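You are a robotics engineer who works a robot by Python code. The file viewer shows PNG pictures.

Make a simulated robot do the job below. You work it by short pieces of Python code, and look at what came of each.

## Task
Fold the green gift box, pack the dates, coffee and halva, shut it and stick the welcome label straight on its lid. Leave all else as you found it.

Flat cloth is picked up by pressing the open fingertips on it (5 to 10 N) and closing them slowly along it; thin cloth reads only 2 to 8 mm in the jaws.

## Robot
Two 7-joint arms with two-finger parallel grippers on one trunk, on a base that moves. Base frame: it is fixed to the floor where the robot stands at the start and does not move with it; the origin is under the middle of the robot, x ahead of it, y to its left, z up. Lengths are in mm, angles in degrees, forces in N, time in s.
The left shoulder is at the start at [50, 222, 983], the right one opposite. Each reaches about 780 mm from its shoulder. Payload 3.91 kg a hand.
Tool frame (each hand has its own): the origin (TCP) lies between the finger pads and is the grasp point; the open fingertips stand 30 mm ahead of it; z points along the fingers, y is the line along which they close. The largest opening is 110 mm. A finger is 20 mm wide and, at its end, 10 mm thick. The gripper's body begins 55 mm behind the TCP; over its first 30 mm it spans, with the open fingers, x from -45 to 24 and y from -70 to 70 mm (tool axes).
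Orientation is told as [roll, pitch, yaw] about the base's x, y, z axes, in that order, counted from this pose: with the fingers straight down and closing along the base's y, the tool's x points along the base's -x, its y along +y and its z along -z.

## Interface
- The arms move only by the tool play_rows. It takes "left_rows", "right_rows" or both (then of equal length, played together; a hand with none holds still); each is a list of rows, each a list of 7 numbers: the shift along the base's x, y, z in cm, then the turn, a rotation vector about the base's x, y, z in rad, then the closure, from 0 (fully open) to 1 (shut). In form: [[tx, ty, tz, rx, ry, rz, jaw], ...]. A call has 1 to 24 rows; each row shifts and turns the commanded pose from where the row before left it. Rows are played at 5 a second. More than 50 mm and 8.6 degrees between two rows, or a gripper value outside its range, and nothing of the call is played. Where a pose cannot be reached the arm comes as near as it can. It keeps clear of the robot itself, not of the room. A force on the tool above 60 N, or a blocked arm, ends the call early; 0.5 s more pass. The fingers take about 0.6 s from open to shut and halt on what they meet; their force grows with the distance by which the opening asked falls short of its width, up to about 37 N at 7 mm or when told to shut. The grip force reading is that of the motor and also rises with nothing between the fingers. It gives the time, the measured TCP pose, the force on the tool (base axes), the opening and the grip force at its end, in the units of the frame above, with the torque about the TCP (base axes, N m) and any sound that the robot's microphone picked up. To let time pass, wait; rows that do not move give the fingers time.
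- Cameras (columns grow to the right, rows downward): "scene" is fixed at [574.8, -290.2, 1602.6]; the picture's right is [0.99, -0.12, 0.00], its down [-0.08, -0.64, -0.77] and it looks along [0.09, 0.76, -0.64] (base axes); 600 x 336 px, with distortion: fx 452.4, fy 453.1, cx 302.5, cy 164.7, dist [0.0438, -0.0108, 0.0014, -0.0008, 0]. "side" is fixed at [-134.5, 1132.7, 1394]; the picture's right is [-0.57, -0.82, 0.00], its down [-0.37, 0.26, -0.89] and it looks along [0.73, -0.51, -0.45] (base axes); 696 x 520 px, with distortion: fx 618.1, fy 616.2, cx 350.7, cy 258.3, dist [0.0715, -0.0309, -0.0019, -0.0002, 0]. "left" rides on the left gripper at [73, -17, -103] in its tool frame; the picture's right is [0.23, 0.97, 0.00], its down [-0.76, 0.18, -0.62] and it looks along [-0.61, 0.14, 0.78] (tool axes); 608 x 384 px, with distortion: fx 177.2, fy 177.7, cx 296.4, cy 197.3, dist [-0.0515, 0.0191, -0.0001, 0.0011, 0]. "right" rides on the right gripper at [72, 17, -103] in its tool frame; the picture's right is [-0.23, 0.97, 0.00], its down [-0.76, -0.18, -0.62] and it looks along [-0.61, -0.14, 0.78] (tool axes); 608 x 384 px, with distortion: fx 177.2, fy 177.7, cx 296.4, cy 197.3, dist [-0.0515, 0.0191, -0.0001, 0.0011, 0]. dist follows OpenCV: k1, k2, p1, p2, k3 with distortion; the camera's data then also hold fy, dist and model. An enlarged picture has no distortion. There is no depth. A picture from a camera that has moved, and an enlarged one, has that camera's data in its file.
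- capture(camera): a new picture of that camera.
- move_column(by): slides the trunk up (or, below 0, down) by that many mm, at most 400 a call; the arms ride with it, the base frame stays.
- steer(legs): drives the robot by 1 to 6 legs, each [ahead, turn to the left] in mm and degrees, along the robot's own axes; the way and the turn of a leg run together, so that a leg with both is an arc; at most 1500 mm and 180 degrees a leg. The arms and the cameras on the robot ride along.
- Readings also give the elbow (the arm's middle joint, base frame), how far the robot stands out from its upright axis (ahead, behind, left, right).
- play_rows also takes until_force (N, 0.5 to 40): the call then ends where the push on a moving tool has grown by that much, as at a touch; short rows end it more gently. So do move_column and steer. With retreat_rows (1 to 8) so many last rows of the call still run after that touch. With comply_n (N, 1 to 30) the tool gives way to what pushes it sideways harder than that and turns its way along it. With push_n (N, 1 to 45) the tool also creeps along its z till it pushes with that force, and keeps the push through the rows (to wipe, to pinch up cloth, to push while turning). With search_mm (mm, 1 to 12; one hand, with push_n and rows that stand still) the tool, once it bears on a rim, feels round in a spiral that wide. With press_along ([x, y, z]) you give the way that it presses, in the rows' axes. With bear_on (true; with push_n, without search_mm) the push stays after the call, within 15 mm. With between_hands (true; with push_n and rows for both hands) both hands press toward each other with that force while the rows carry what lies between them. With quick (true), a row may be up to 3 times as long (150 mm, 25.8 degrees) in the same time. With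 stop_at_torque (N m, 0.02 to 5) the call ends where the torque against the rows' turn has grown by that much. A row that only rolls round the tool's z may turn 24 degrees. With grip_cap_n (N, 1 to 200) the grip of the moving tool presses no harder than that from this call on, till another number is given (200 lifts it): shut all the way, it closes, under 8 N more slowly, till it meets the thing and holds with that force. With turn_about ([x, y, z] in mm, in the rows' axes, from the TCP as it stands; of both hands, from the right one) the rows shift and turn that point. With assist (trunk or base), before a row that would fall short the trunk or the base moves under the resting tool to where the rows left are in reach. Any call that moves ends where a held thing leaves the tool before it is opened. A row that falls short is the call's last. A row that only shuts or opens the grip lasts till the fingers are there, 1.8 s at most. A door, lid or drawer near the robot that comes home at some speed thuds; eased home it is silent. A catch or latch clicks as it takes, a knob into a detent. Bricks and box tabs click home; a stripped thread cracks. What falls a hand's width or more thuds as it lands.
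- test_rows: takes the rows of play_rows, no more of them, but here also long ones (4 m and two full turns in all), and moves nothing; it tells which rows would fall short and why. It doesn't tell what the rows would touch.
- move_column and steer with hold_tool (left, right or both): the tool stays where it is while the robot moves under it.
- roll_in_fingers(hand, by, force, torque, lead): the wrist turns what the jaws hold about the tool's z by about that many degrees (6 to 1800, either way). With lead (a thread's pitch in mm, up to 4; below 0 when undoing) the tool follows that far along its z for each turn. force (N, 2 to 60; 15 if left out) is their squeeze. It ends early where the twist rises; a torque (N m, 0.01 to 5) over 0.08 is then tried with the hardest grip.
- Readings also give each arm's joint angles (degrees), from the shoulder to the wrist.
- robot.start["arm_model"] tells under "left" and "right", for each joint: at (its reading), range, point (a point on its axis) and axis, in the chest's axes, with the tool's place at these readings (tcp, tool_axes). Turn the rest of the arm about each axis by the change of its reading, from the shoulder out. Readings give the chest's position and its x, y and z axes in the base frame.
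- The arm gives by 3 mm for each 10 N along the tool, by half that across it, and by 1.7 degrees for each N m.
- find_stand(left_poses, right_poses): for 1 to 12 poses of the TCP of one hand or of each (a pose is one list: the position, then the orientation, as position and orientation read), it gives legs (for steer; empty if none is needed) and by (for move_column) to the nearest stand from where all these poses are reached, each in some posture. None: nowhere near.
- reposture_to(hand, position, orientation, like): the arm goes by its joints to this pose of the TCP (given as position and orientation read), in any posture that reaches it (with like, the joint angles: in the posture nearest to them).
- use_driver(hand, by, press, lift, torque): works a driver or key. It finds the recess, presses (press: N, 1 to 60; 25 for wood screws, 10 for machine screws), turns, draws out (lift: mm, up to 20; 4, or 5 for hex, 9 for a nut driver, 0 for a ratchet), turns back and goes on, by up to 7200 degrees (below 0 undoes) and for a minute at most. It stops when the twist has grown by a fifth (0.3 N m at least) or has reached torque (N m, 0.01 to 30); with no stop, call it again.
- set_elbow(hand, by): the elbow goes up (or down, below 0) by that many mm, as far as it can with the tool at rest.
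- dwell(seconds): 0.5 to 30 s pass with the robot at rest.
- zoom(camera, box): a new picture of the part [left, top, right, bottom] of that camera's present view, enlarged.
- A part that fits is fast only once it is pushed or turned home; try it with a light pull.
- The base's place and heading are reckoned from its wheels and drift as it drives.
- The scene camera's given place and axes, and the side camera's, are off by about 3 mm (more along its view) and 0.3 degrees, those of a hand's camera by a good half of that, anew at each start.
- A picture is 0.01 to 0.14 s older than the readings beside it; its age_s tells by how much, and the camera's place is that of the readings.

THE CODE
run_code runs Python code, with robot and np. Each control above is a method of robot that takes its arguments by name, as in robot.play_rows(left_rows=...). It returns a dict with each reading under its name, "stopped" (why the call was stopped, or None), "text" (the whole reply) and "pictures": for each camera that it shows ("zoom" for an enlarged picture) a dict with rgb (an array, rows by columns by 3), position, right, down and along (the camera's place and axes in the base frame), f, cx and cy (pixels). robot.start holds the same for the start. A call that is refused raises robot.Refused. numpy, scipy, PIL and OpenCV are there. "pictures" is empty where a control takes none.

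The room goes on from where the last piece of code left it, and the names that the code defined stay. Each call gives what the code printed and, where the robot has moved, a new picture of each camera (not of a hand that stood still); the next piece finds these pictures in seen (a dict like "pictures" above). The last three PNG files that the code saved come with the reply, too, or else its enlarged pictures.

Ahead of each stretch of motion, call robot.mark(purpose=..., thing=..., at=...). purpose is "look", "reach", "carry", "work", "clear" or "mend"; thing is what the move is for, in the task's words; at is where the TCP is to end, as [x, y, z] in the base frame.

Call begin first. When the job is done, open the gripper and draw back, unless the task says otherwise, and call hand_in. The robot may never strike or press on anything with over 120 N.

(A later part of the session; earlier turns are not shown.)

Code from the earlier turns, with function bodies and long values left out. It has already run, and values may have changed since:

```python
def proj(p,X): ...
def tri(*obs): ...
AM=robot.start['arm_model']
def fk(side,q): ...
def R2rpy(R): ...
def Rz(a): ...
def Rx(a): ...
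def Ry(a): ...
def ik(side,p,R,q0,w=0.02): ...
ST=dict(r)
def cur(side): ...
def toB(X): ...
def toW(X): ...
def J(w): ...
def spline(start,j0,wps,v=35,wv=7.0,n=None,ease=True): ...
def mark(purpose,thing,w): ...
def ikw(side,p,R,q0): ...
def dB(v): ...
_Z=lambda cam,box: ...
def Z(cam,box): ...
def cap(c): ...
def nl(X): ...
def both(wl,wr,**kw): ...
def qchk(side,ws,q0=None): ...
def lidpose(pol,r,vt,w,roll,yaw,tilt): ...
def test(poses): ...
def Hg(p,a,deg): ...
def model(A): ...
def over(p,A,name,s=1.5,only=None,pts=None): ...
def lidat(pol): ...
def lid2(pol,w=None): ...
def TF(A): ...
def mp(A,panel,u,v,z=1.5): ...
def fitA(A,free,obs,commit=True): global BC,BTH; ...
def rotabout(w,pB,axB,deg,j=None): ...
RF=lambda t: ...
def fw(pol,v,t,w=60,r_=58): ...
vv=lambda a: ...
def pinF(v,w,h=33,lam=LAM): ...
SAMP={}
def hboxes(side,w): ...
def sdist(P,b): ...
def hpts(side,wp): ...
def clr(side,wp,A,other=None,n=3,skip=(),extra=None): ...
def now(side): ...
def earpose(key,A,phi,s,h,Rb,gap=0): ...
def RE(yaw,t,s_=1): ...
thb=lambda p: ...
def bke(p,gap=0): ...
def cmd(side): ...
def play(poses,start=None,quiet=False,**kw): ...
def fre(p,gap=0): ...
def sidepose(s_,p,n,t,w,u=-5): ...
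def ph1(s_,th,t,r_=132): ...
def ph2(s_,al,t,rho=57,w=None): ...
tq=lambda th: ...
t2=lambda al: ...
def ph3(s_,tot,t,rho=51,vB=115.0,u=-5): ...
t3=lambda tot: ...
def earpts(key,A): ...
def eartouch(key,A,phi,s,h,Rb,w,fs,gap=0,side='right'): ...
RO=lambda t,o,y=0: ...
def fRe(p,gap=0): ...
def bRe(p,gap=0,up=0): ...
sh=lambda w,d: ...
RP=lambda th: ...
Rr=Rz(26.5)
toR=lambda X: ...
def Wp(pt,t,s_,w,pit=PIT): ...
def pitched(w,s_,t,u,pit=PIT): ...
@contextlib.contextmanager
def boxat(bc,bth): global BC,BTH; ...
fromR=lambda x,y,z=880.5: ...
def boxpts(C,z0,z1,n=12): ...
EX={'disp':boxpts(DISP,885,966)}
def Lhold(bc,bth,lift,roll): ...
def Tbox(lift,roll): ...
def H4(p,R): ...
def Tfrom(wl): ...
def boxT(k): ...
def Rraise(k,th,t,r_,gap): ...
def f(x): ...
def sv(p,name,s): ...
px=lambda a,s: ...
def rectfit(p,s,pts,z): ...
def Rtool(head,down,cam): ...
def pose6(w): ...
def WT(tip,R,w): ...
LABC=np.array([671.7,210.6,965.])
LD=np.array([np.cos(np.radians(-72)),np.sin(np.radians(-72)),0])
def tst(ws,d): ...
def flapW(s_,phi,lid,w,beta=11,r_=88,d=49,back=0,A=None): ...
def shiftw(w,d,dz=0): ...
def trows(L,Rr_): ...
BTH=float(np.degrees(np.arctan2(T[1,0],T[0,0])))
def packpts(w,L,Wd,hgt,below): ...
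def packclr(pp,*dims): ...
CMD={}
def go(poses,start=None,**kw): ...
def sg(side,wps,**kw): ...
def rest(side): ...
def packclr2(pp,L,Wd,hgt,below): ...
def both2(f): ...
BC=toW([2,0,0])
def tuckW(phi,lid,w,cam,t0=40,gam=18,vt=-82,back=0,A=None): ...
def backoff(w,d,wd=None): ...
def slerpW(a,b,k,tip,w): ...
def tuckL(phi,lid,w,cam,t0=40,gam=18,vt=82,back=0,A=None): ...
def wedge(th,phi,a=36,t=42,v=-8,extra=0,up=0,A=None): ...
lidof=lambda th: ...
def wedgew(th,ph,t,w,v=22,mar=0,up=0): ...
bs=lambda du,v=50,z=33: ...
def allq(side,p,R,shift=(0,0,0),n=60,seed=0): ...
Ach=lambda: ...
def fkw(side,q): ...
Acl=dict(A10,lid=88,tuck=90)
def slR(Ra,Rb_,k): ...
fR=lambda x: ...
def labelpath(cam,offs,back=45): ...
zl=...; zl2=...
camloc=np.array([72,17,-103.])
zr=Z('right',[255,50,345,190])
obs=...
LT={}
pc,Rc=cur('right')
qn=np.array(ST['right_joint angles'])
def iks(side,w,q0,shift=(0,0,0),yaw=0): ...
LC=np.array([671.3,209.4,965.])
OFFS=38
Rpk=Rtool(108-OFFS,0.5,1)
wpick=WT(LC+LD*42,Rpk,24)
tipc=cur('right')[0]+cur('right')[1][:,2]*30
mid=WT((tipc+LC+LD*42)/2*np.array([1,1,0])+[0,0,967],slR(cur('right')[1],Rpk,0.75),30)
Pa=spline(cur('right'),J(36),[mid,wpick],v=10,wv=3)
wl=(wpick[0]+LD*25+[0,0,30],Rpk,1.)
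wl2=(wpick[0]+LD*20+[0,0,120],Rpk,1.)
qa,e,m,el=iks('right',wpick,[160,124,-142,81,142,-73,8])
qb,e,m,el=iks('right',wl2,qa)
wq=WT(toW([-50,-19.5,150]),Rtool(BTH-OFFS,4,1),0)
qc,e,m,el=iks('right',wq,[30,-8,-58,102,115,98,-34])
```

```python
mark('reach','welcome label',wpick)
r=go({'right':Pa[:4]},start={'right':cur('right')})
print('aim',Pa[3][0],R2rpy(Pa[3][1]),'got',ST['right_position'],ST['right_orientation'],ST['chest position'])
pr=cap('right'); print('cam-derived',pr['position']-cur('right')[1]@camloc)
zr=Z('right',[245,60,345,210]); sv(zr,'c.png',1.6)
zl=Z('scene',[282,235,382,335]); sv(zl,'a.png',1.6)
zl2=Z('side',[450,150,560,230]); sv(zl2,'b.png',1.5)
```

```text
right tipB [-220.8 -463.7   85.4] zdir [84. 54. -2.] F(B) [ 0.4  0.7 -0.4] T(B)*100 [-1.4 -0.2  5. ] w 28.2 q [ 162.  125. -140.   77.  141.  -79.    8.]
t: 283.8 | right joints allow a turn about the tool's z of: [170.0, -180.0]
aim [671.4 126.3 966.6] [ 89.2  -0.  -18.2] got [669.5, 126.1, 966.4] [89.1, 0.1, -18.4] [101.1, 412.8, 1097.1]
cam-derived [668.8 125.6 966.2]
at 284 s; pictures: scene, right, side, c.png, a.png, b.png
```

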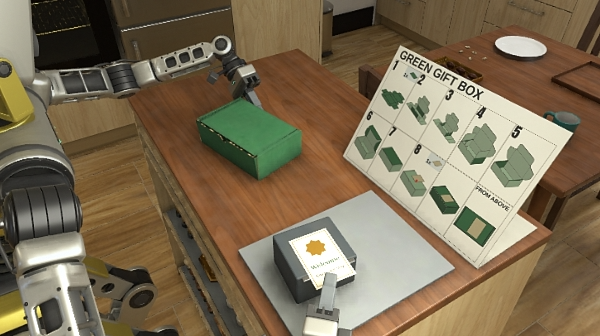

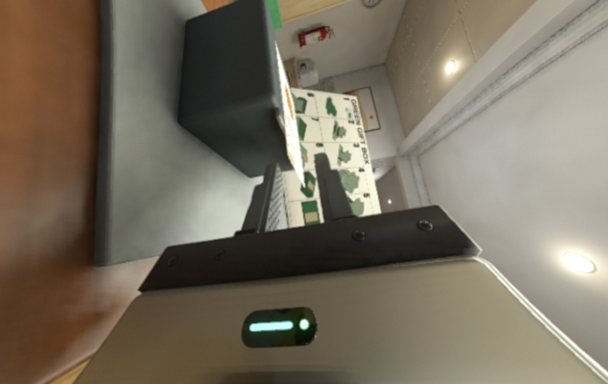

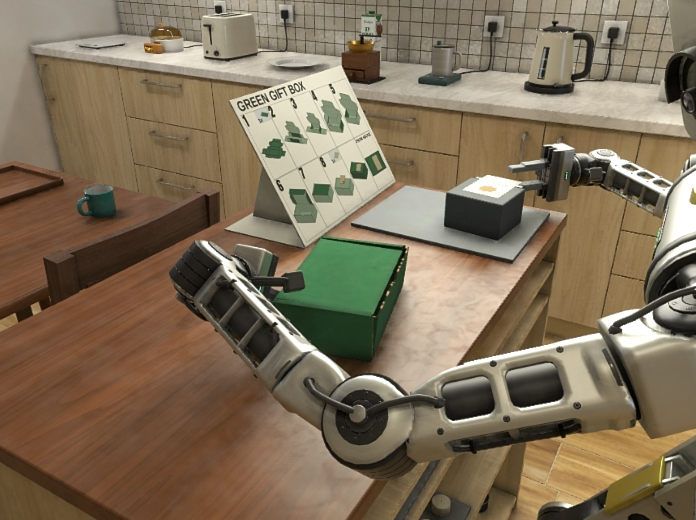

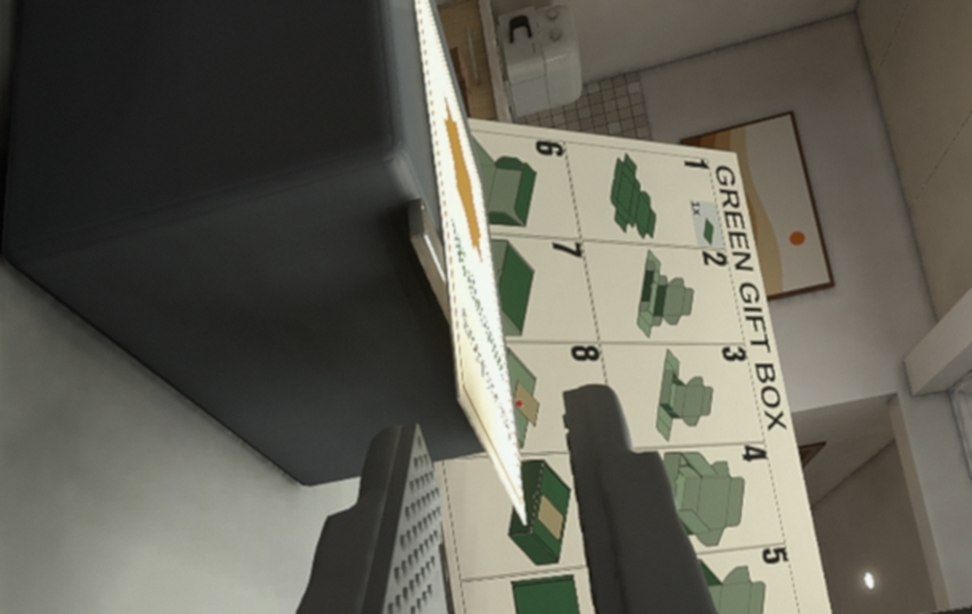

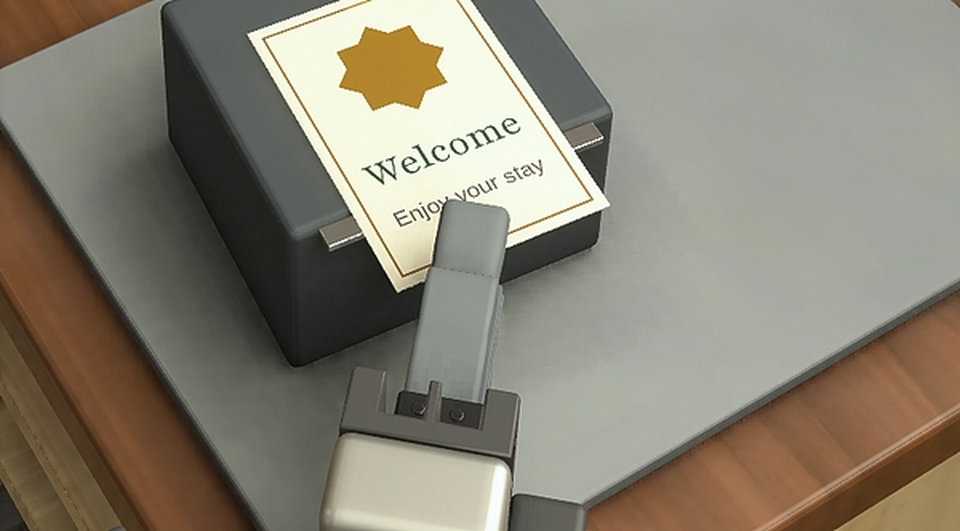

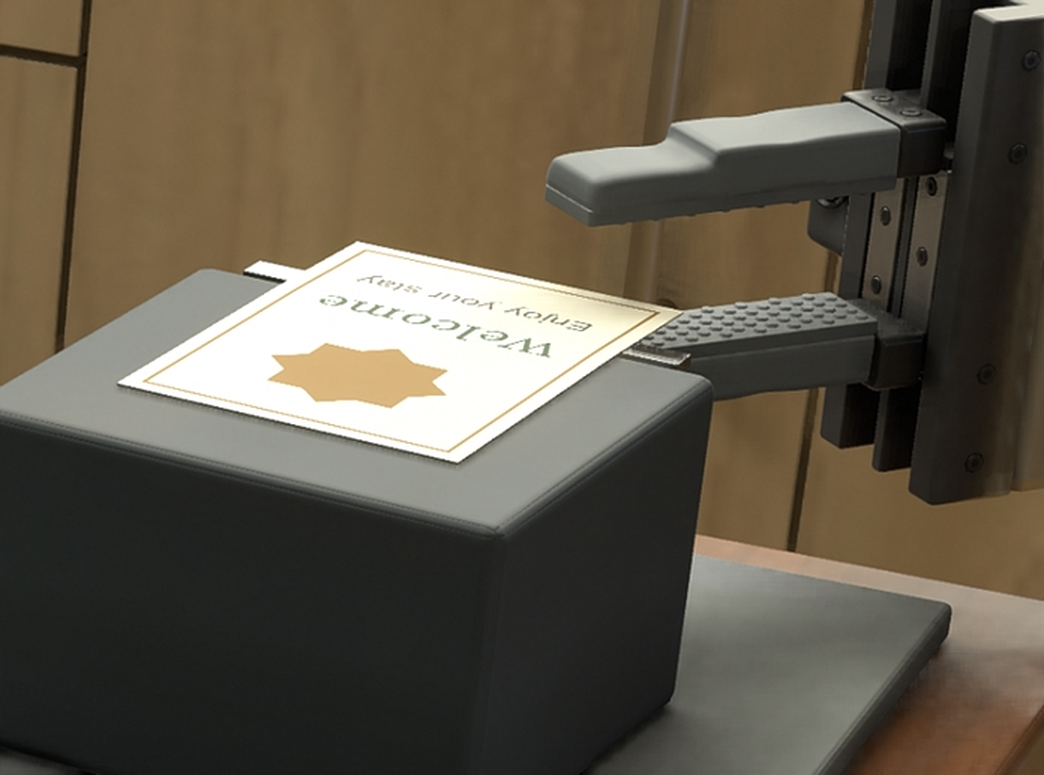

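```python
wpick=WT(LC+LD*41+[1,0,0],Rpk,20)
a=Pa[3]; P=[(a[0]*0.45+wpick[0]*0.55,slR(a[1],Rpk,0.6),J(24)),wpick,(wpick[0],Rpk,J(12)),(wpick[0],Rpk,1.),(wpick[0],Rpk,1.)]
r=go({'right':P},until_force=8); print(ST['right_position'],wpick[0],ST['right_grip_force'])
zr=Z('right',[245,60,345,210]); sv(zr,'c.png',1.6)
zl=Z('scene',[272,215,382,325]); sv(zl,'a.png',1.6)
zl2=Z('side',[450,150,560,230]); sv(zl2,'b.png',1.5)
```

```text
right tipB [-207.3 -455.1   84.6] zdir [85. 52. -1.] F(B) [ 0.1  0.1 -0.5] T(B)*100 [-2.2 -5.9  2. ] w 0.5 q [ 162.  126. -141.   81.  140.  -74.    9.]
t: 285.8 | left_mean force: [-0.04, -0.24, 0.13] | right_mean force: [0.11, -0.4, 0.16] | right joints allow a turn about the tool's z of: [170.0, -180.0]
[673.9, 141.6, 965.3] [674.7 142.2 965.3] 34.7
at 286 s; pictures: scene, right, side, c.png, a.png, b.png
```

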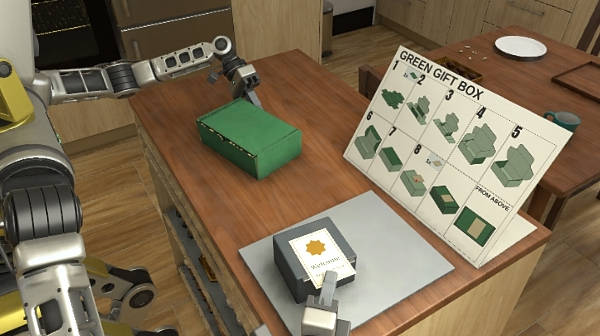

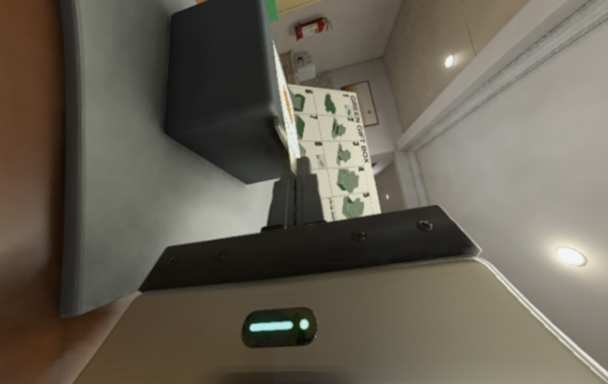

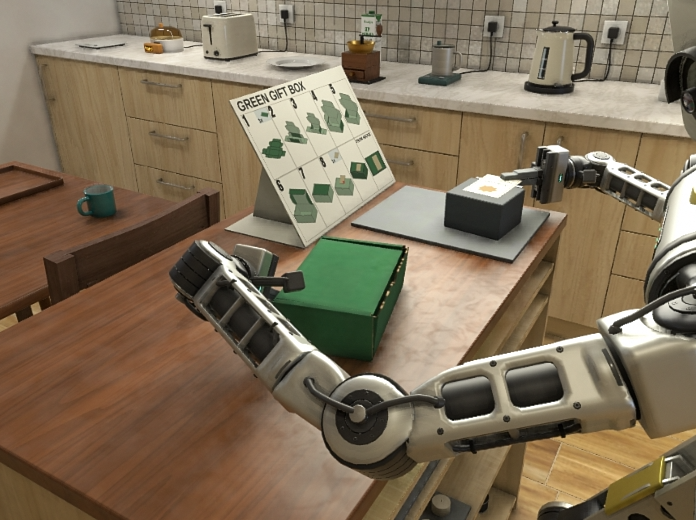

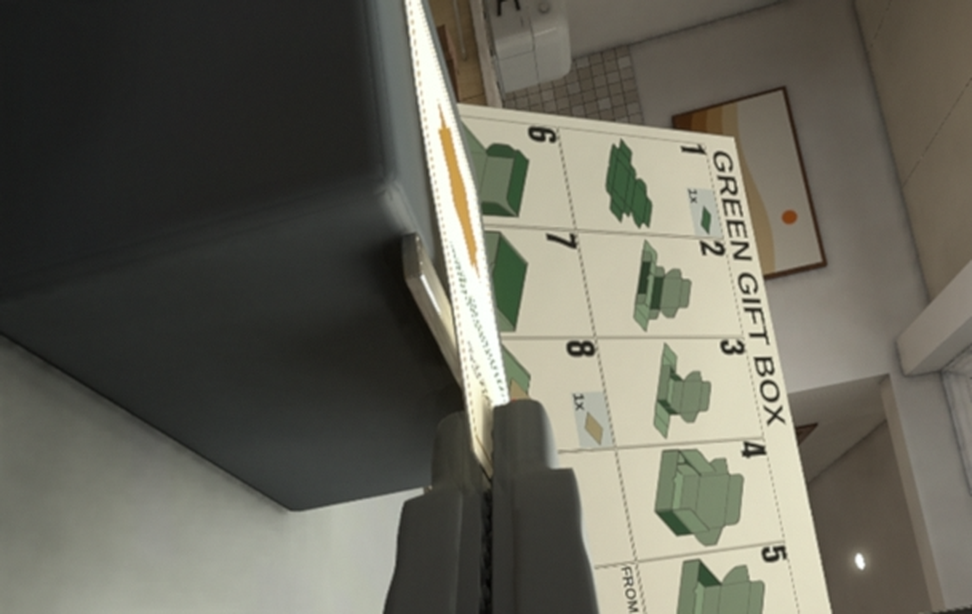

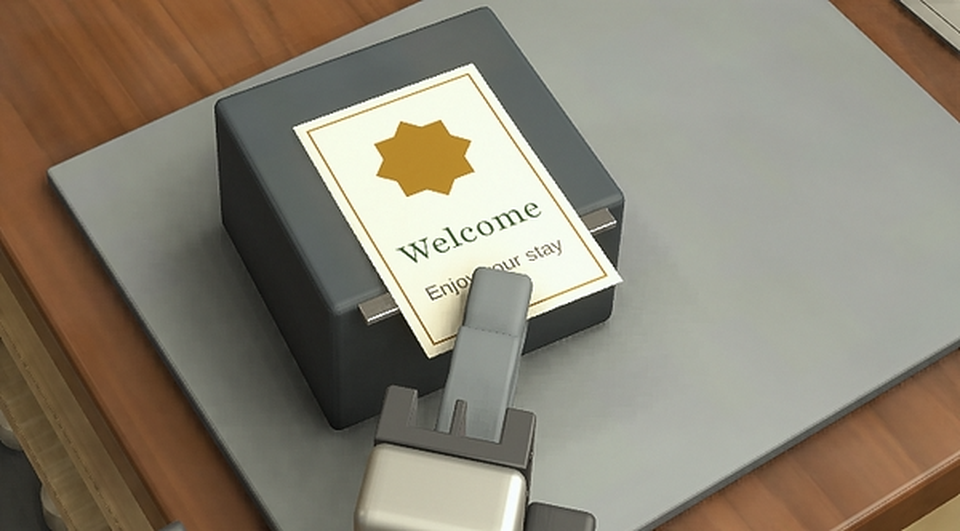

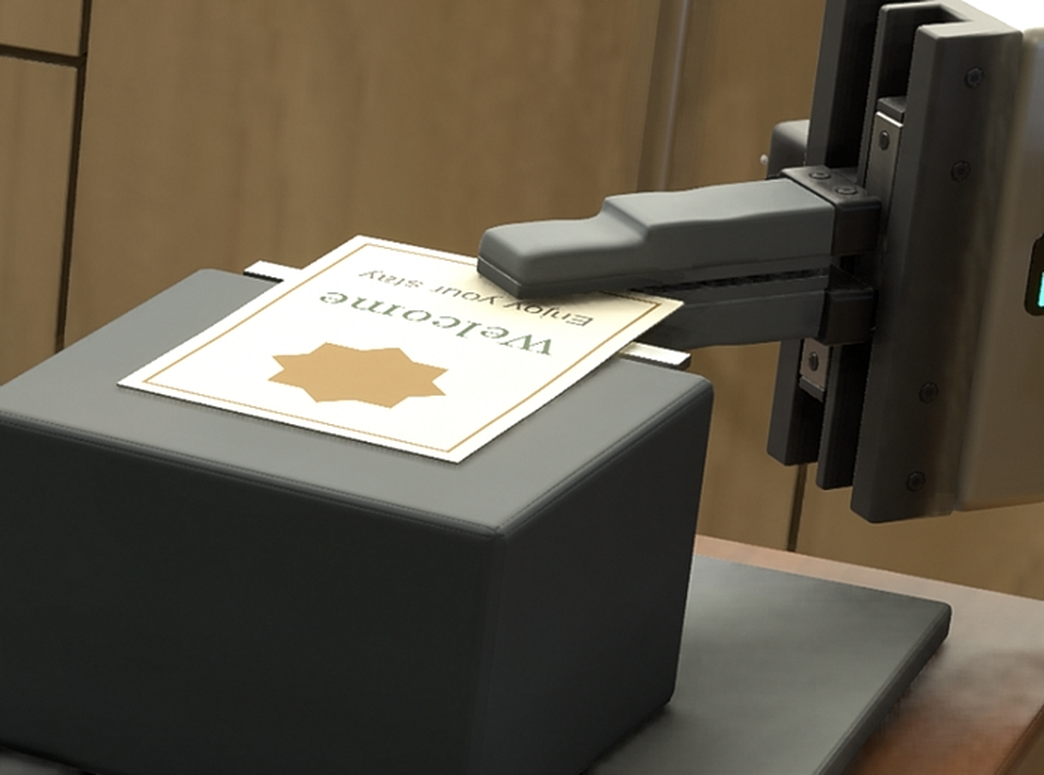

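```python
pg,Rg=cur('right'); 
LR=np.c_[[-LD[0],-LD[1],0],[LD[1],-LD[0],0],[0,0,1]]   # label axes: toward star, left, up
print(LR.round(3),np.degrees(np.arctan2(-LD[1],-LD[0])))
HL=(Rg.T@(LC-pg),Rg.T@LR)
P=[(wpick[0]+np.array([0,0,h])-LD*f,Rpk,1.) for h,f in ((4,0),(10,0.5),(17,1.2),(24,2.5),(31,4),(38,5))]
mark('work','welcome label',P[-1])
r=go({'right':P},until_force=6); print(ST['right_position'],ST['right_grip_force'])
zr=Z('right',[205,20,365,210]); sv(zr,'c.png',1.6)
zl=Z('scene',[262,195,392,325]); sv(zl,'a.png',1.6)
zl2=Z('side',[440,130,570,230]); sv(zl2,'b.png',1.5)
```

```text
[[-0.3 -1.   0. ]
 [ 1.  -0.3  0. ]
 [ 0.   0.   1. ]] 108.0
right tipB [-206.1 -449.8  122.7] zdir [85. 52. -1.] F(B) [1.1 0.4 0.2] T(B)*100 [-0.8  0.6 -3. ] w 0.5 q [ 160.  124. -137.   85.  140.  -72.   15.]
t: 287.9 | right joints allow a turn about the tool's z of: [170.0, -190.0]
[671.5, 146.5, 1003.5] 34.7
at 288 s; pictures: scene, right, side, c.png, a.png, b.png
```

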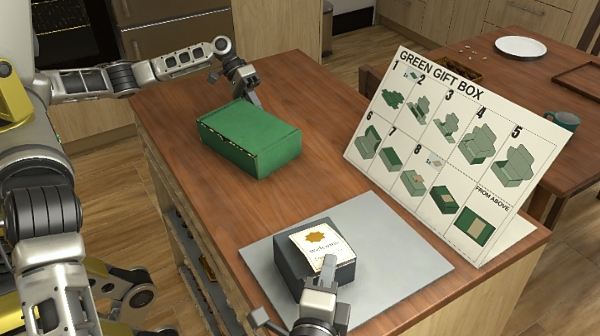

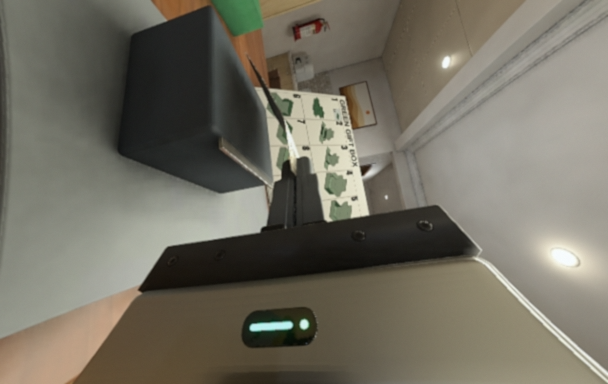

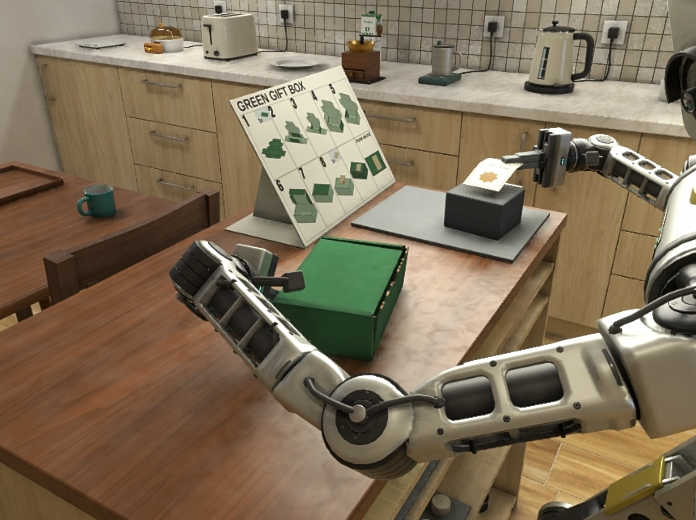

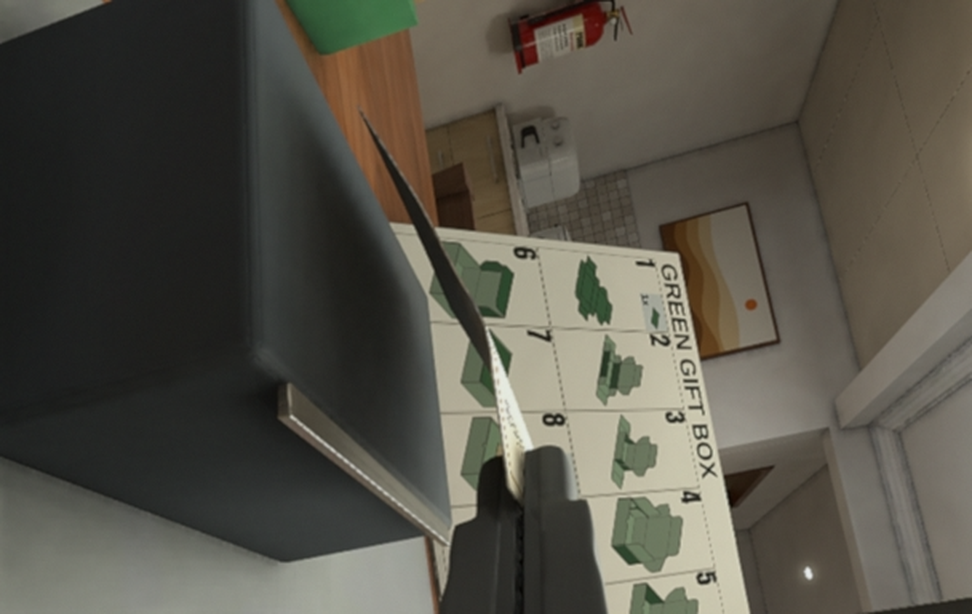

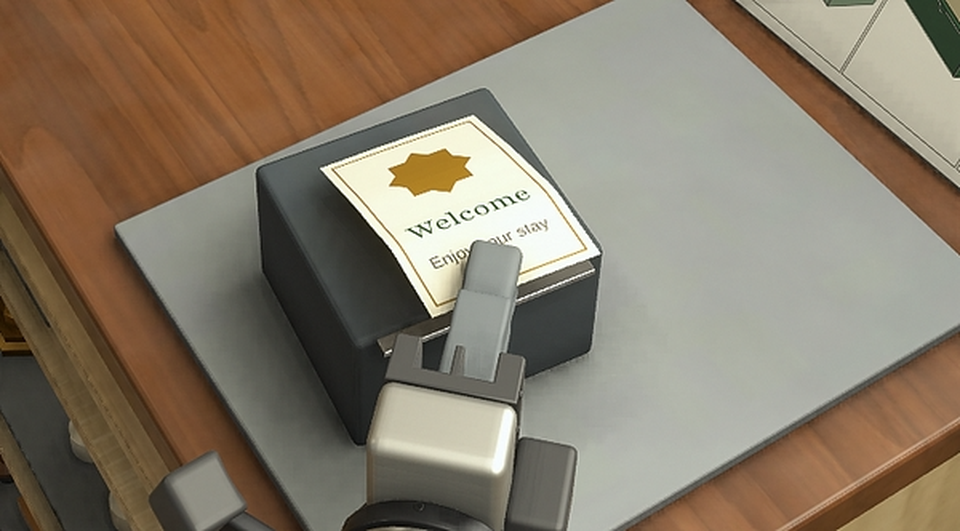

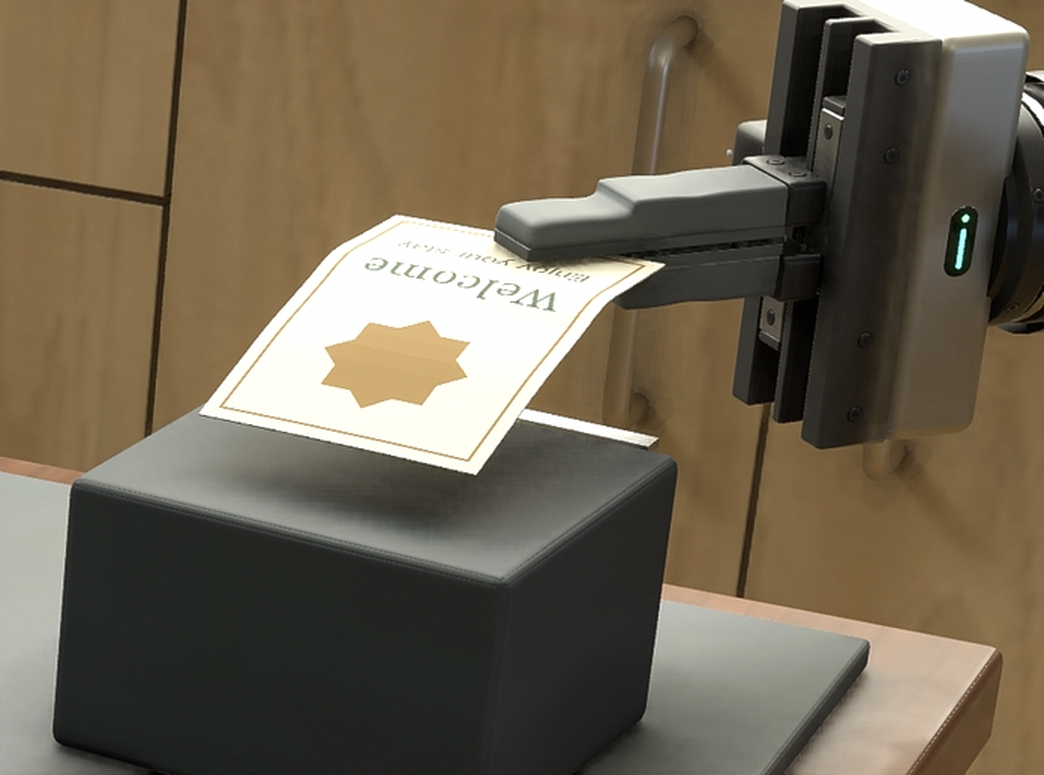

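```python
sc_={'starL':(320,166),'starR':(474,114),'freeR':(601,255),'freeL':(433,317)}; sd_={'starL':(477,474),'starR':(199,414),'freeR':(396,215),'freeL':(664,263)}
pg,Rg=cur('right'); LH={}
for k in sc_:
    X,e=tri((zl,px(sc_[k],1.6)),(zl2,px(sd_[k],1.5))); LH[k]=Rg.T@(X-pg); print(k,X,e,'tool',LH[k],'label',HL[1].T@(LH[k]-HL[0]))
for a,b in (('starR','starL'),('freeR','freeL'),('freeL','starL'),('freeR','starR')):
    d=HL[1].T@(LH[b]-LH[a]); print(a,b,d,np.degrees(np.arctan2(d[1],d[0])))
# Cartesian carry test
def labelpose(cB,yaw=0,pitch=0):
    "tool pose that puts the (flat) label's centre at box point cB"
    Rl=Rz(BTH+yaw)@Ry(pitch); R=Rl@HL[1].T; return (toW(cB)-R@HL[0],R,1.)
wq=labelpose([-8,-19.5,150]); c1=CMD['right']
for hm,xm in ((1100,400),(1130,430),(1080,460)):
    wps=[(c1[0]+[0,8,50],c1[1],1.),(fR([xm,-270,hm]),slR(c1[1],wq[1],0.45),1.),wq]
    P=sg('right',wps,v=40,wv=7); q=np.array(ST['right_joint angles'])
    for i,w in enumerate(P):
        q,e=ikw('right',w[0],w[1],q)
        if i%3==0 or i==len(P)-1: print('  ',i,q.round(),round(e,1),toR(fkw('right',q)[1][3]).round())
    test({'right':P})
```

```text
starL [616.9 253.7 980.1] [0.7, 0.7] tool [ 87.8 -23.   82.2] label [ 53.5  37.2 -23.1]
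starR [689.6 276.6 979.1] [0.6, 0.6] tool [ 27.4 -23.4 128.7] label [ 52.9 -39.  -24. ]
freeR [ 723.6  171.7 1003.4] [0.1, 0.1] tool [-40.4   0.4  41.5] label [-57.4 -38.9   0.3]
freeL [ 651.4  148.9 1004.9] [0.3, 0.3] tool [19.7  1.3 -4.6] label [-56.8  36.8   1.7]
starR starL [ 0.6 76.2  0.8] 89.53520396113149
freeR freeL [ 0.6 75.7  1.4] 89.53388817935966
freeL starL [110.3   0.4 -24.8] 0.18870482670066369
freeR starR [110.3  -0.1 -24.3] -0.05428635557417168
   0 [ 155.  119. -134.   86.  145.  -69.   16.] 0.0 [  10. -485.  972.]
   3 [ 143.  121. -123.  108.  138.  -47.   30.] 0.0 [ -23. -483.  982.]
   6 [ 144.  119. -130.  144.   51.  -29.  119.] 1.2 [ -16. -485.  983.]
   9 [ 71.  54. -71. 144.  -4. -90. 169.] 46.8 [ 232. -448. 1041.]
   12 [  40.   10.  -58.  134.  -46. -105.  135.] 0.0 [ 250. -252.  877.]
   15 [ 31. -12. -58. 107. -70. -98. 139.] 0.0 [ 210. -138.  857.]
TEST: right hand would fall short: row 8, 9, 10, 11, 12, 13, 14, 15, 16 (row 8: joint 4 at its end (1 is at the shoulder); short by 44.0 mm and 6.0 degrees; another posture of the arm reaches the last pose; with assist the robot looks for a place from which the rows are in reach)
   0 [ 156.  119. -135.   86.  145.  -69.   16.] 0.0 [  10. -485.  971.]
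   3 [ 144.  118. -123.  105.  140.  -49.   30.] 0.0 [ -13. -489.  989.]
   6 [ 139.  111. -122.  135.   66.  -23.  111.] 0.1 [  -1. -502. 1022.]
   9 [ 88.  72. -77. 144.  13. -68. 172.] 21.4 [ 163. -495. 1097.]
   12 [  56.   23.  -60.  137.  -25. -109.  146.] 0.0 [ 289. -319.  947.]
   15 [ 33.  -8. -57. 115. -64. -99. 135.] 0.0 [ 222. -162.  859.]
   16 [ 32. -12. -58. 107. -69. -99. 139.] 0.0 [ 212. -139.  858.]
TEST: right hand would fall short: row 9, 10, 11, 12, 13, 14, 15, 16, 17 (row 9: joint 4 at its end (1 is at the shoulder); short by 26.0 mm and 4.0 degrees; another posture of the arm reaches the last pose; with assist the robot looks for a place from which the rows are in reach)
   0 [ 155.  119. -134.   87.  146.  -69.   16.] 0.0 [  10. -485.  972.]
   3 [ 144.  119. -127.  105.  141.  -46.   27.] 0.0 [ -14. -486.  985.]
   6 [ 75. 100. -80. 134. 162.  17.  18.] 0.1 [  22. -515. 1109.]
   9 [-66. 119.  52. 142. 164.  77.  21.] 21.4 [ 202. -470. 1151.]
   12 [-66. 147.  44. 137. 164. 101.  33.] 83.7 [ 293. -368. 1189.]
   15 [-66. 147.  47. 138. 164.  95.  31.] 163.9 [ 293. -368. 1189.]
TEST: right hand would fall short: row 10, 11, 12, 13, 14, 15, 16 (row 10: joint 2, 4, 5 at its end (1 is at the shoulder); short by 36.0 mm and 5.0 degrees; another posture of the arm reaches the last pose; with assist the robot looks for a place from which the rows are in reach)
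at 288 s; pictures: scene, side
```

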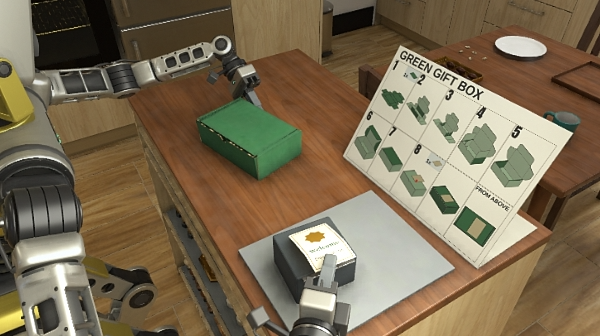

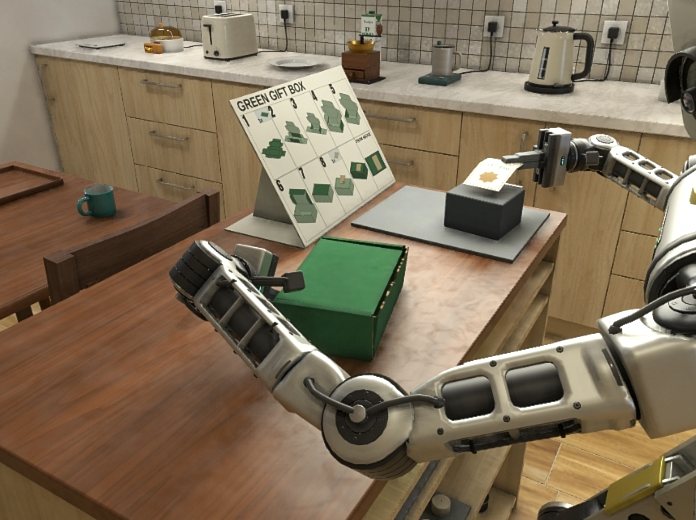

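```python
ps=cap('scene'); pd=cap('side')
CARD=np.array([tri((ps,a),(pd,b))[0] for a,b in (((343,157),(305,246)),((402,45),(230,98)),((574,133),(345,65)),((478,268),(396,183)))]); print([toR(x).round() for x in CARD])
g=np.linspace(0,1,25); CP=np.array([(1-a)*((1-b)*CARD[0]+b*CARD[1])+a*((1-b)*CARD[3]+b*CARD[2]) for a in g for b in g])
EX2={'disp':EX['disp'],'card':CP}
from scipy.spatial import cKDTree
T_=TF(Acl); BOXP=np.vstack([(S@T_[k].T)[:,:3]@Rz(BTH).T+BC for k,S in SAMP.items()])
LHP=hpts('left',(*cur('left'),1.)); trees={k:cKDTree(v) for k,v in dict(EX2,box=BOXP,left=LHP).items()}
LP=np.array([LH['starL'],LH['starR'],(LH['starL']+LH['starR'])/2,LH['freeR'],(LH['freeR']+LH['starR'])/2,(LH['freeL']+LH['starL'])/2])
def evalpath(qa,qb,verbose=False):
    pa=fkw('right',qa)[0][0]; pb=fkw('right',qb)[0][0]; d=(pb-pa)/np.linalg.norm(pb-pa); dev=0; cl=(1e9,); tilt=0; sink=0
    for s in np.linspace(0,1,13):
        (p,R),pts=fkw('right',qa+(qb-qa)*s); dev=max(dev,np.linalg.norm(np.cross(p-pa,d))); tilt=max(tilt,np.degrees(np.arccos(R[2,1])))
        H_=hpts('right',(p,R,1.)); L_=LP@R.T+p; arm=np.linspace(pts[3],pts[5],6)
        c=min([(round(t.query(H_)[0].min()),k,'hand') for k,t in trees.items()]+[(round(t.query(L_)[0].min()),k,'label') for k,t in trees.items()]+[(round(t.query(arm)[0].min()-55),k,'arm') for k,t in trees.items()])
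        tb=min(np.hypot(max(307-toR(a)[0],0),max(a[2]-880,0))-55 for a in arm); c=min(c,(round(tb),'table','arm')); cl=min(cl,c)
        if verbose: print(round(s,2),toR(p).round(),(Rr.T@R[:,2]*100).round(),'elb',toR(pts[3]).round(),c)
    return round(dev),cl,round(tilt)
wup=(c1[0]+[0,0,85],c1[1],1.); qa,e,m,el=iks('right',wup,ST['right_joint angles']); print(qa.round(),e,m)
for cB,yaw in (([-8,-19.5,200],0),([-8,-19.5,250],0),([0,-100,230],20),([0,-60,230],10),([-30,-120,220],25)):
    w=labelpose(cB,yaw)
    for q0 in ([30,-8,-58,102,115,98,-34],[55,10,-70,110,135,100,-20],[70,20,-80,110,160,100,-10]):
        qb,e,m,el=iks('right',w,q0); print(cB,yaw,qb.round(),round(e,1),round(m),el.round(),evalpath(qa,qb))
```

```text
[array([ 693., -152.,  886.]), array([ 844., -154., 1149.]), array([ 837., -573., 1149.]), array([ 696., -570.,  883.])]
[ 154.  114. -128.   87.  146.  -69.   23.] 0.006851317373278154 16.169999716309803
[-8, -19.5, 200] 0 [ 39. -15. -56. 108. 113. 102. -48.] 0.0 8 [ 237. -124.  883.] (214, (-15, 'table', 'arm'), 67)
[-8, -19.5, 200] 0 [ 45. -12. -60. 108. 119. 108. -45.] 0.0 7 [ 261. -141.  899.] (225, (-6, 'table', 'arm'), 64)
[-8, -19.5, 200] 0 [ 49.  -9. -63. 108. 124. 113. -42.] 0.0 2 [ 278. -154.  914.] (232, (-10, 'table', 'arm'), 61)
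[-8, -19.5, 250] 0 [ 47. -18. -53. 108. 117. 106. -54.] 0.0 5 [ 263. -110.  917.] (215, (2, 'table', 'arm'), 71)
[-8, -19.5, 250] 0 [ 52. -15. -56. 108. 121. 111. -51.] 0.0 4 [ 281. -125.  930.] (225, (2, 'table', 'arm'), 68)
[-8, -19.5, 250] 0 [ 56. -13. -58. 108. 126. 115. -48.] 0.0 0 [ 294. -137.  944.] (233, (10, 'table', 'arm'), 66)
[0, -100, 230] 20 [ 37.   4. -36. 132. 149.  88. -60.] 0.0 12 [ 242. -229.  868.] (155, (-13, 'table', 'arm'), 58)
[0, -100, 230] 20 [ 47.  17. -46. 132. 156.  95. -46.] 0.0 8 [ 274. -289.  911.] (170, (-9, 'table', 'arm'), 49)
[0, -100, 230] 20 [ 56.  24. -54. 132. 162.  99. -35.] 0.0 2 [ 291. -323.  953.] (179, (20, 'table', 'arm'), 42)
[0, -60, 230] 10 [ 40.  -7. -47. 122. 129.  96. -56.] 0.0 16 [ 250. -168.  880.] (174, (-17, 'table', 'arm'), 64)
[0, -60, 230] 10 [ 49.   1. -53. 122. 137. 104. -48.] 0.0 11 [ 284. -206.  910.] (192, (-17, 'table', 'arm'), 58)
[0, -60, 230] 10 [ 56.   6. -59. 122. 144. 110. -41.] 0.0 5 [ 305. -231.  941.] (205, (6, 'table', 'arm'), 53)
[-30, -120, 220] 25 [ 31.  12. -30. 142. 160.  85. -61.] 0.0 2 [ 217. -272.  855.] (151, (4, 'table', 'arm'), 53)
[-30, -120, 220] 25 [ 41.  25. -40. 142. 164.  90. -46.] 0.0 0 [ 242. -334.  899.] (160, (13, 'table', 'arm'), 44)
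[-30, -120, 220] 25 [ 41.  25. -40. 142. 164.  90. -46.] 0.1 0 [ 242. -334.  899.] (160, (13, 'table', 'arm'), 44)
at 288 s; pictures: none, as the robot has not moved
```

```python
_C=list(ST['chest position'])
def withtrunk(dz,f):
    ST['chest position']=list(np.array(_C)+[0,0,dz]); tl=trees['left']; trees['left']=cKDTree(LHP+[0,0,dz])
    try: return f()
    finally: ST['chest position']=_C; trees['left']=tl
qn=np.array(ST['right_joint angles'])
def f():
    for cB,yaw in (([-8,-19.5,200],0),([-8,-19.5,240],0),([0,-60,230],10),([0,-90,230],15)):
        w=labelpose(cB,yaw)
        for q0 in ([10,-12,-48,102,115,75,-44],[30,-8,-58,102,115,98,-34],[55,10,-70,110,135,100,-20]):
            qb,e,m,el=iks('right',w,q0); print(cB,yaw,qb.round(),round(e,1),round(m),el.round(),evalpath(qn,qb))
    w=labelpose([0,-19.5,90]); S=allq('right',w[0],w[1],n=25)
    for m,q,el in S[:5]: print('  place',round(m),q.round(),el.round())
    print('  high',sorted(S,key=lambda a:-a[2][2])[0])
for dz in (80,125):
    print('dz',dz); withtrunk(dz,f)
```

```text
dz 80
[-8, -19.5, 200] 0 [ 22. -14. -55. 105. 104.  90. -38.] 0.0 9 [ 170. -130.  918.] (224, (8, 'left', 'label'), 70)
[-8, -19.5, 200] 0 [ 29. -10. -60. 105. 110.  97. -36.] 0.0 13 [ 200. -149.  928.] (235, (35, 'left', 'label'), 68)
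[-8, -19.5, 200] 0 [ 37.  -6. -66. 105. 117. 106. -32.] 0.0 9 [ 234. -169.  946.] (246, (44, 'table', 'arm'), 64)
[-8, -19.5, 240] 0 [ 28. -16. -54. 107. 106.  93. -45.] 0.0 7 [ 193. -120.  933.] (225, (41, 'table', 'arm'), 73)
[-8, -19.5, 240] 0 [ 33. -13. -58. 107. 111. 100. -42.] 0.0 10 [ 218. -137.  943.] (235, (44, 'table', 'arm'), 71)
[-8, -19.5, 240] 0 [ 40.  -9. -63. 107. 118. 107. -39.] 0.0 8 [ 247. -155.  960.] (248, (45, 'table', 'arm'), 68)
[0, -60, 230] 10 [ 20.  -8. -45. 120. 118.  79. -51.] 0.0 15 [ 166. -165.  907.] (176, (27, 'left', 'label'), 68)
[0, -60, 230] 10 [ 30.   1. -52. 120. 125.  89. -44.] 0.0 24 [ 209. -205.  924.] (196, (42, 'table', 'arm'), 64)
[0, -60, 230] 10 [ 42.   8. -62. 120. 133. 101. -35.] 0.0 14 [ 256. -244.  962.] (216, (41, 'table', 'arm'), 57)
[0, -90, 230] 15 [ 18.  -2. -39. 127. 130.  73. -55.] 0.0 17 [ 159. -197.  899.] (163, (44, 'left', 'label'), 65)
[0, -90, 230] 15 [ 28.   9. -47. 127. 135.  84. -44.] 0.0 17 [ 203. -251.  922.] (180, (50, 'table', 'arm'), 59)
[0, -90, 230] 15 [ 43.  20. -60. 127. 143.  96. -31.] 0.0 17 [ 253. -301.  973.] (199, (53, 'table', 'arm'), 50)
  place 14 [ 15.  -9. -56.  93. 100.  85. -19.] [ 138. -154.  899.]
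  place 13 [ 15. -10. -55.  93. 100.  84. -19.] [ 137. -153.  899.]
  place 11 [ 13. -11. -54.  93. -82. -82. 161.] [ 129. -147.  898.]
  place 10 [ 16.  -9. -57.  93. -79. -86. 162.] [ 142. -156.  900.]
  place 10 [ 19.  -7. -59.  93. -76. -89. 162.] [ 155. -164.  903.]
  high (np.float64(6.771046687578462), array([ 26.8,  -3.1, -67.7,  92.6, -67.3, -97.7, 165.2]), array([ 192.1, -183.8,  916.1]))
dz 125
[-8, -19.5, 200] 0 [ 18. -12. -55. 102. 101.  87. -31.] 0.0 11 [ 149. -141.  951.] (226, (4, 'left', 'label'), 66)
[-8, -19.5, 200] 0 [ 25.  -7. -61. 102. 108.  95. -29.] 0.0 16 [ 184. -162.  960.] (235, (16, 'left', 'label'), 64)
[-8, -19.5, 200] 0 [ 34.  -3. -69. 102. 117. 105. -25.] 0.0 10 [ 222. -182.  980.] (251, (41, 'left', 'label'), 60)
[-8, -19.5, 240] 0 [ 22. -14. -55. 105. 104.  90. -38.] 0.0 9 [ 167. -131.  961.] (224, (4, 'left', 'label'), 70)
[-8, -19.5, 240] 0 [ 28. -10. -60. 105. 110.  97. -35.] 0.0 13 [ 198. -151.  971.] (235, (32, 'left', 'label'), 67)
[-8, -19.5, 240] 0 [ 36.  -6. -66. 105. 117. 106. -32.] 0.0 9 [ 232. -171.  990.] (246, (46, 'left', 'label'), 64)
[0, -60, 230] 10 [ 15.  -5. -46. 118. 115.  74. -43.] 0.0 18 [ 139. -180.  940.] (177, (7, 'left', 'label'), 64)
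[0, -60, 230] 10 [ 25.   4. -55. 118. 122.  87. -36.] 0.0 26 [ 190. -225.  958.] (197, (37, 'left', 'label'), 60)
[0, -60, 230] 10 [ 39.  12. -67. 118. 131.  99. -26.] 0.0 16 [ 243. -261.  997.] (214, (77, 'left', 'label'), 53)
[0, -90, 230] 15 [ 12.   2. -40. 124. 125.  67. -47.] 0.0 20 [ 130. -215.  934.] (159, (13, 'left', 'label'), 61)
[0, -90, 230] 15 [ 24.  14. -51. 124. 131.  81. -36.] 0.0 20 [ 183. -273.  960.] (179, (63, 'left', 'label'), 55)
[0, -90, 230] 15 [ 40.  23. -66. 124. 139.  94. -23.] 0.0 20 [ 239. -317. 1012.] (195, (94, 'disp', 'arm'), 47)
  place 14 [ 13.  -9. -56.  86.  98.  83. -10.] [ 130. -157.  941.]
  place 14 [ 13.  -9. -56.  86.  98.  83. -10.] [ 129. -156.  941.]
  place 10 [  7. -13. -48.  86.  90.  75. -11.] [ 100. -135.  940.]
  place 9 [  7. -14. -48.  86.  89.  75. -11.] [  99. -134.  940.]
  place 7 [  4. -16. -45.  86.  86.  71. -11.] [  87. -123.  942.]
  high (np.float64(1.6869456942458783e-09), array([ -2.3, -23. , -36.9,  85.7,  74.7,  61.9,  -8.8]), array([ 57.2, -90.7, 952.4]))
at 288 s; pictures: none, as the robot has not moved
```

```python
def withshift(sft,f):
    d=Ach()@np.array(sft,float); ST['chest position']=list(np.array(_C)+d); tl=trees['left']; trees['left']=cKDTree(LHP+[0,0,120]+dB([-20,60,0]))
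    try: return f()
    finally: ST['chest position']=_C; trees['left']=tl
def f():
    for cB,yaw in (([-8,-19.5,170],0),([-30,-19.5,210],0),([-20,-60,200],10),([-30,-90,200],15)):
        w=labelpose(cB,yaw)
        for q0 in ([30,-8,-58,102,115,98,-34],[55,10,-70,110,135,100,-20],[70,10,-85,90,155,100,-10]):
            qb,e,m,el=iks('right',w,q0); print(cB,yaw,qb.round(),round(e,1),round(m),el.round(),evalpath(qa,qb))
    w=labelpose([0,-19.5,90]); S=allq('right',w[0],w[1],n=25)
    for m,q,el in S[:4]: print('  place',round(m),q.round(),el.round())
    for tilt,yw in ((35,-60),(45,-45),(50,-70)):
        wl_=WT(toW([40,-19.5,76]),Rtool(BTH+yw,90-tilt,1),0); print('  left',tilt,yw,[np.round(a,1) for a in iks('left',wl_,ST['left_joint angles'])[1:]])
for bk in (100,140):
    print('back',bk); withshift((-bk,0,0),f)
print(toB(cur('left')[0]),(Rz(BTH).T@cur('left')[1]).round(2))
```

```text
back 100
[-8, -19.5, 170] 0 [ 46. -12. -51.  89. 124.  92. -33.] 0.0 11 [ 169. -143.  907.] (232, (41, 'box', 'hand'), 56)
[-8, -19.5, 170] 0 [ 54.  -6. -60.  89. 134. 100. -27.] 0.0 15 [ 197. -169.  934.] (244, (41, 'box', 'hand'), 50)
[-8, -19.5, 170] 0 [ 61.  -3. -67.  89. 143. 105. -21.] 0.0 10 [ 215. -185.  961.] (254, (41, 'box', 'hand'), 44)
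[-30, -19.5, 210] 0 [ 48. -13. -50.  95. 124.  96. -41.] 0.0 10 [ 175. -137.  916.] (223, (65, 'table', 'arm'), 61)
[-30, -19.5, 210] 0 [ 56.  -8. -57.  95. 133. 103. -35.] 0.0 12 [ 200. -163.  941.] (236, (68, 'table', 'arm'), 55)
[-30, -19.5, 210] 0 [ 62.  -4. -63.  95. 141. 108. -29.] 0.0 7 [ 217. -180.  966.] (246, (70, 'table', 'arm'), 50)
[-20, -60, 200] 10 [ 43.  -2. -43. 107. 135.  84. -46.] 0.0 21 [ 163. -192.  888.] (185, (67, 'table', 'arm'), 57)
[-20, -60, 200] 10 [ 53.   7. -54. 107. 145.  93. -34.] 0.0 19 [ 196. -238.  928.] (201, (65, 'table', 'arm'), 48)
[-20, -60, 200] 10 [ 61.  12. -63. 107. 153.  98. -26.] 0.0 11 [ 214. -261.  962.] (209, (69, 'table', 'arm'), 42)
[-30, -90, 200] 15 [ 39.   5. -38. 116. 144.  79. -50.] 0.0 20 [ 152. -230.  877.] (169, (73, 'table', 'arm'), 54)
[-30, -90, 200] 15 [ 50.  16. -51. 116. 153.  88. -36.] 0.0 11 [ 184. -285.  922.] (182, (75, 'table', 'arm'), 45)
[-30, -90, 200] 15 [ 59.  22. -60. 115. 159.  92. -26.] 0.0 5 [ 200. -312.  960.] (188, (79, 'table', 'arm'), 39)
  place 15 [ 42.  -8. -57.  82. 123.  90. -20.] [ 156. -160.  887.]
  place 13 [ 40. -10. -54.  82. -60. -87. 158.] [ 146. -152.  881.]
  place 13 [ 41.  -8. -56.  82. -58. -89. 159.] [ 153. -158.  886.]
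  place 12 [ 38. -11. -51.  82. -63. -85. 157.] [ 138. -145.  876.]
  left 35 -60 [np.float64(0.0), np.float64(32.8), array([ 247.8,  258.8, 1076.6])]
  left 45 -45 [np.float64(0.0), np.float64(40.7), array([ 240.1,  298.1, 1067.8])]
  left 50 -70 [np.float64(0.0), np.float64(39.3), array([ 235.1,  293.6, 1031.4])]
back 140
[-8, -19.5, 170] 0 [ 51. -12. -49.  79. 127.  88. -29.] 0.0 11 [ 144. -141.  927.] (247, (41, 'box', 'hand'), 54)
[-8, -19.5, 170] 0 [ 59.  -7. -59.  79. 138.  95. -23.] 0.0 16 [ 168. -166.  953.] (258, (41, 'box', 'hand'), 47)
[-8, -19.5, 170] 0 [ 65.  -4. -67.  79. 147.  99. -17.] 0.0 16 [ 183. -181.  979.] (264, (41, 'box', 'hand'), 41)
[-30, -19.5, 210] 0 [ 53. -13. -48.  86. 128.  92. -36.] 0.0 10 [ 149. -139.  934.] (236, (86, 'box', 'hand'), 58)
[-30, -19.5, 210] 0 [ 60.  -7. -57.  86. 138.  99. -30.] 0.0 16 [ 171. -165.  960.] (247, (86, 'box', 'hand'), 51)
[-30, -19.5, 210] 0 [ 66.  -3. -64.  86. 147. 103. -24.] 0.0 12 [ 186. -182.  986.] (256, (86, 'box', 'hand'), 46)
[-20, -60, 200] 10 [ 46.  -3. -41.  98. 138.  79. -43.] 0.0 20 [ 137. -191.  903.] (197, (79, 'box', 'hand'), 55)
[-20, -60, 200] 10 [ 56.   6. -53.  98. 147.  87. -32.] 0.0 17 [ 165. -234.  940.] (208, (79, 'box', 'hand'), 47)
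[-20, -60, 200] 10 [ 63.  11. -62.  98. 155.  91. -24.] 0.0 9 [ 180. -257.  973.] (216, (79, 'box', 'hand'), 40)
[-30, -90, 200] 15 [ 43.   4. -36. 107. 146.  74. -47.] 0.0 18 [ 126. -227.  890.] (181, (88, 'box', 'hand'), 53)
[-30, -90, 200] 15 [ 53.  15. -49. 107. 154.  81. -34.] 0.0 10 [ 152. -280.  932.] (189, (88, 'box', 'hand'), 44)
[-30, -90, 200] 15 [ 61.  20. -59. 107. 160.  85. -25.] 0.0 4 [ 166. -306.  968.] (193, (88, 'box', 'hand'), 38)
  place 15 [  92.   -7. -119.   72.   18. -100. -153.] [ 205. -163. 1098.]
  place 14 [ 49.  -9. -58.  72. 128.  87. -15.] [ 138. -157.  912.]
  place 10 [ 43. -13. -49.  72. -61. -81. 161.] [ 116. -137.  896.]
  place 10 [ 45. -11. -52.  72. -57. -83. 162.] [ 125. -145.  901.]
  left 35 -60 [np.float64(0.1), np.float64(18.4), array([ 207.9,  189.3, 1103.4])]
  left 45 -45 [np.float64(0.0), np.float64(33.7), array([ 207. ,  262.9, 1072.6])]
  left 50 -70 [np.float64(0.1), np.float64(29.8), array([ 206.7,  245.4, 1055.2])]
[86.5 73.9 51.5] [[-1.   0.1 -0.1]
 [ 0.1  0.6 -0.8]
 [ 0.  -0.8 -0.6]]
at 288 s; pictures: none, as the robot has not moved
```

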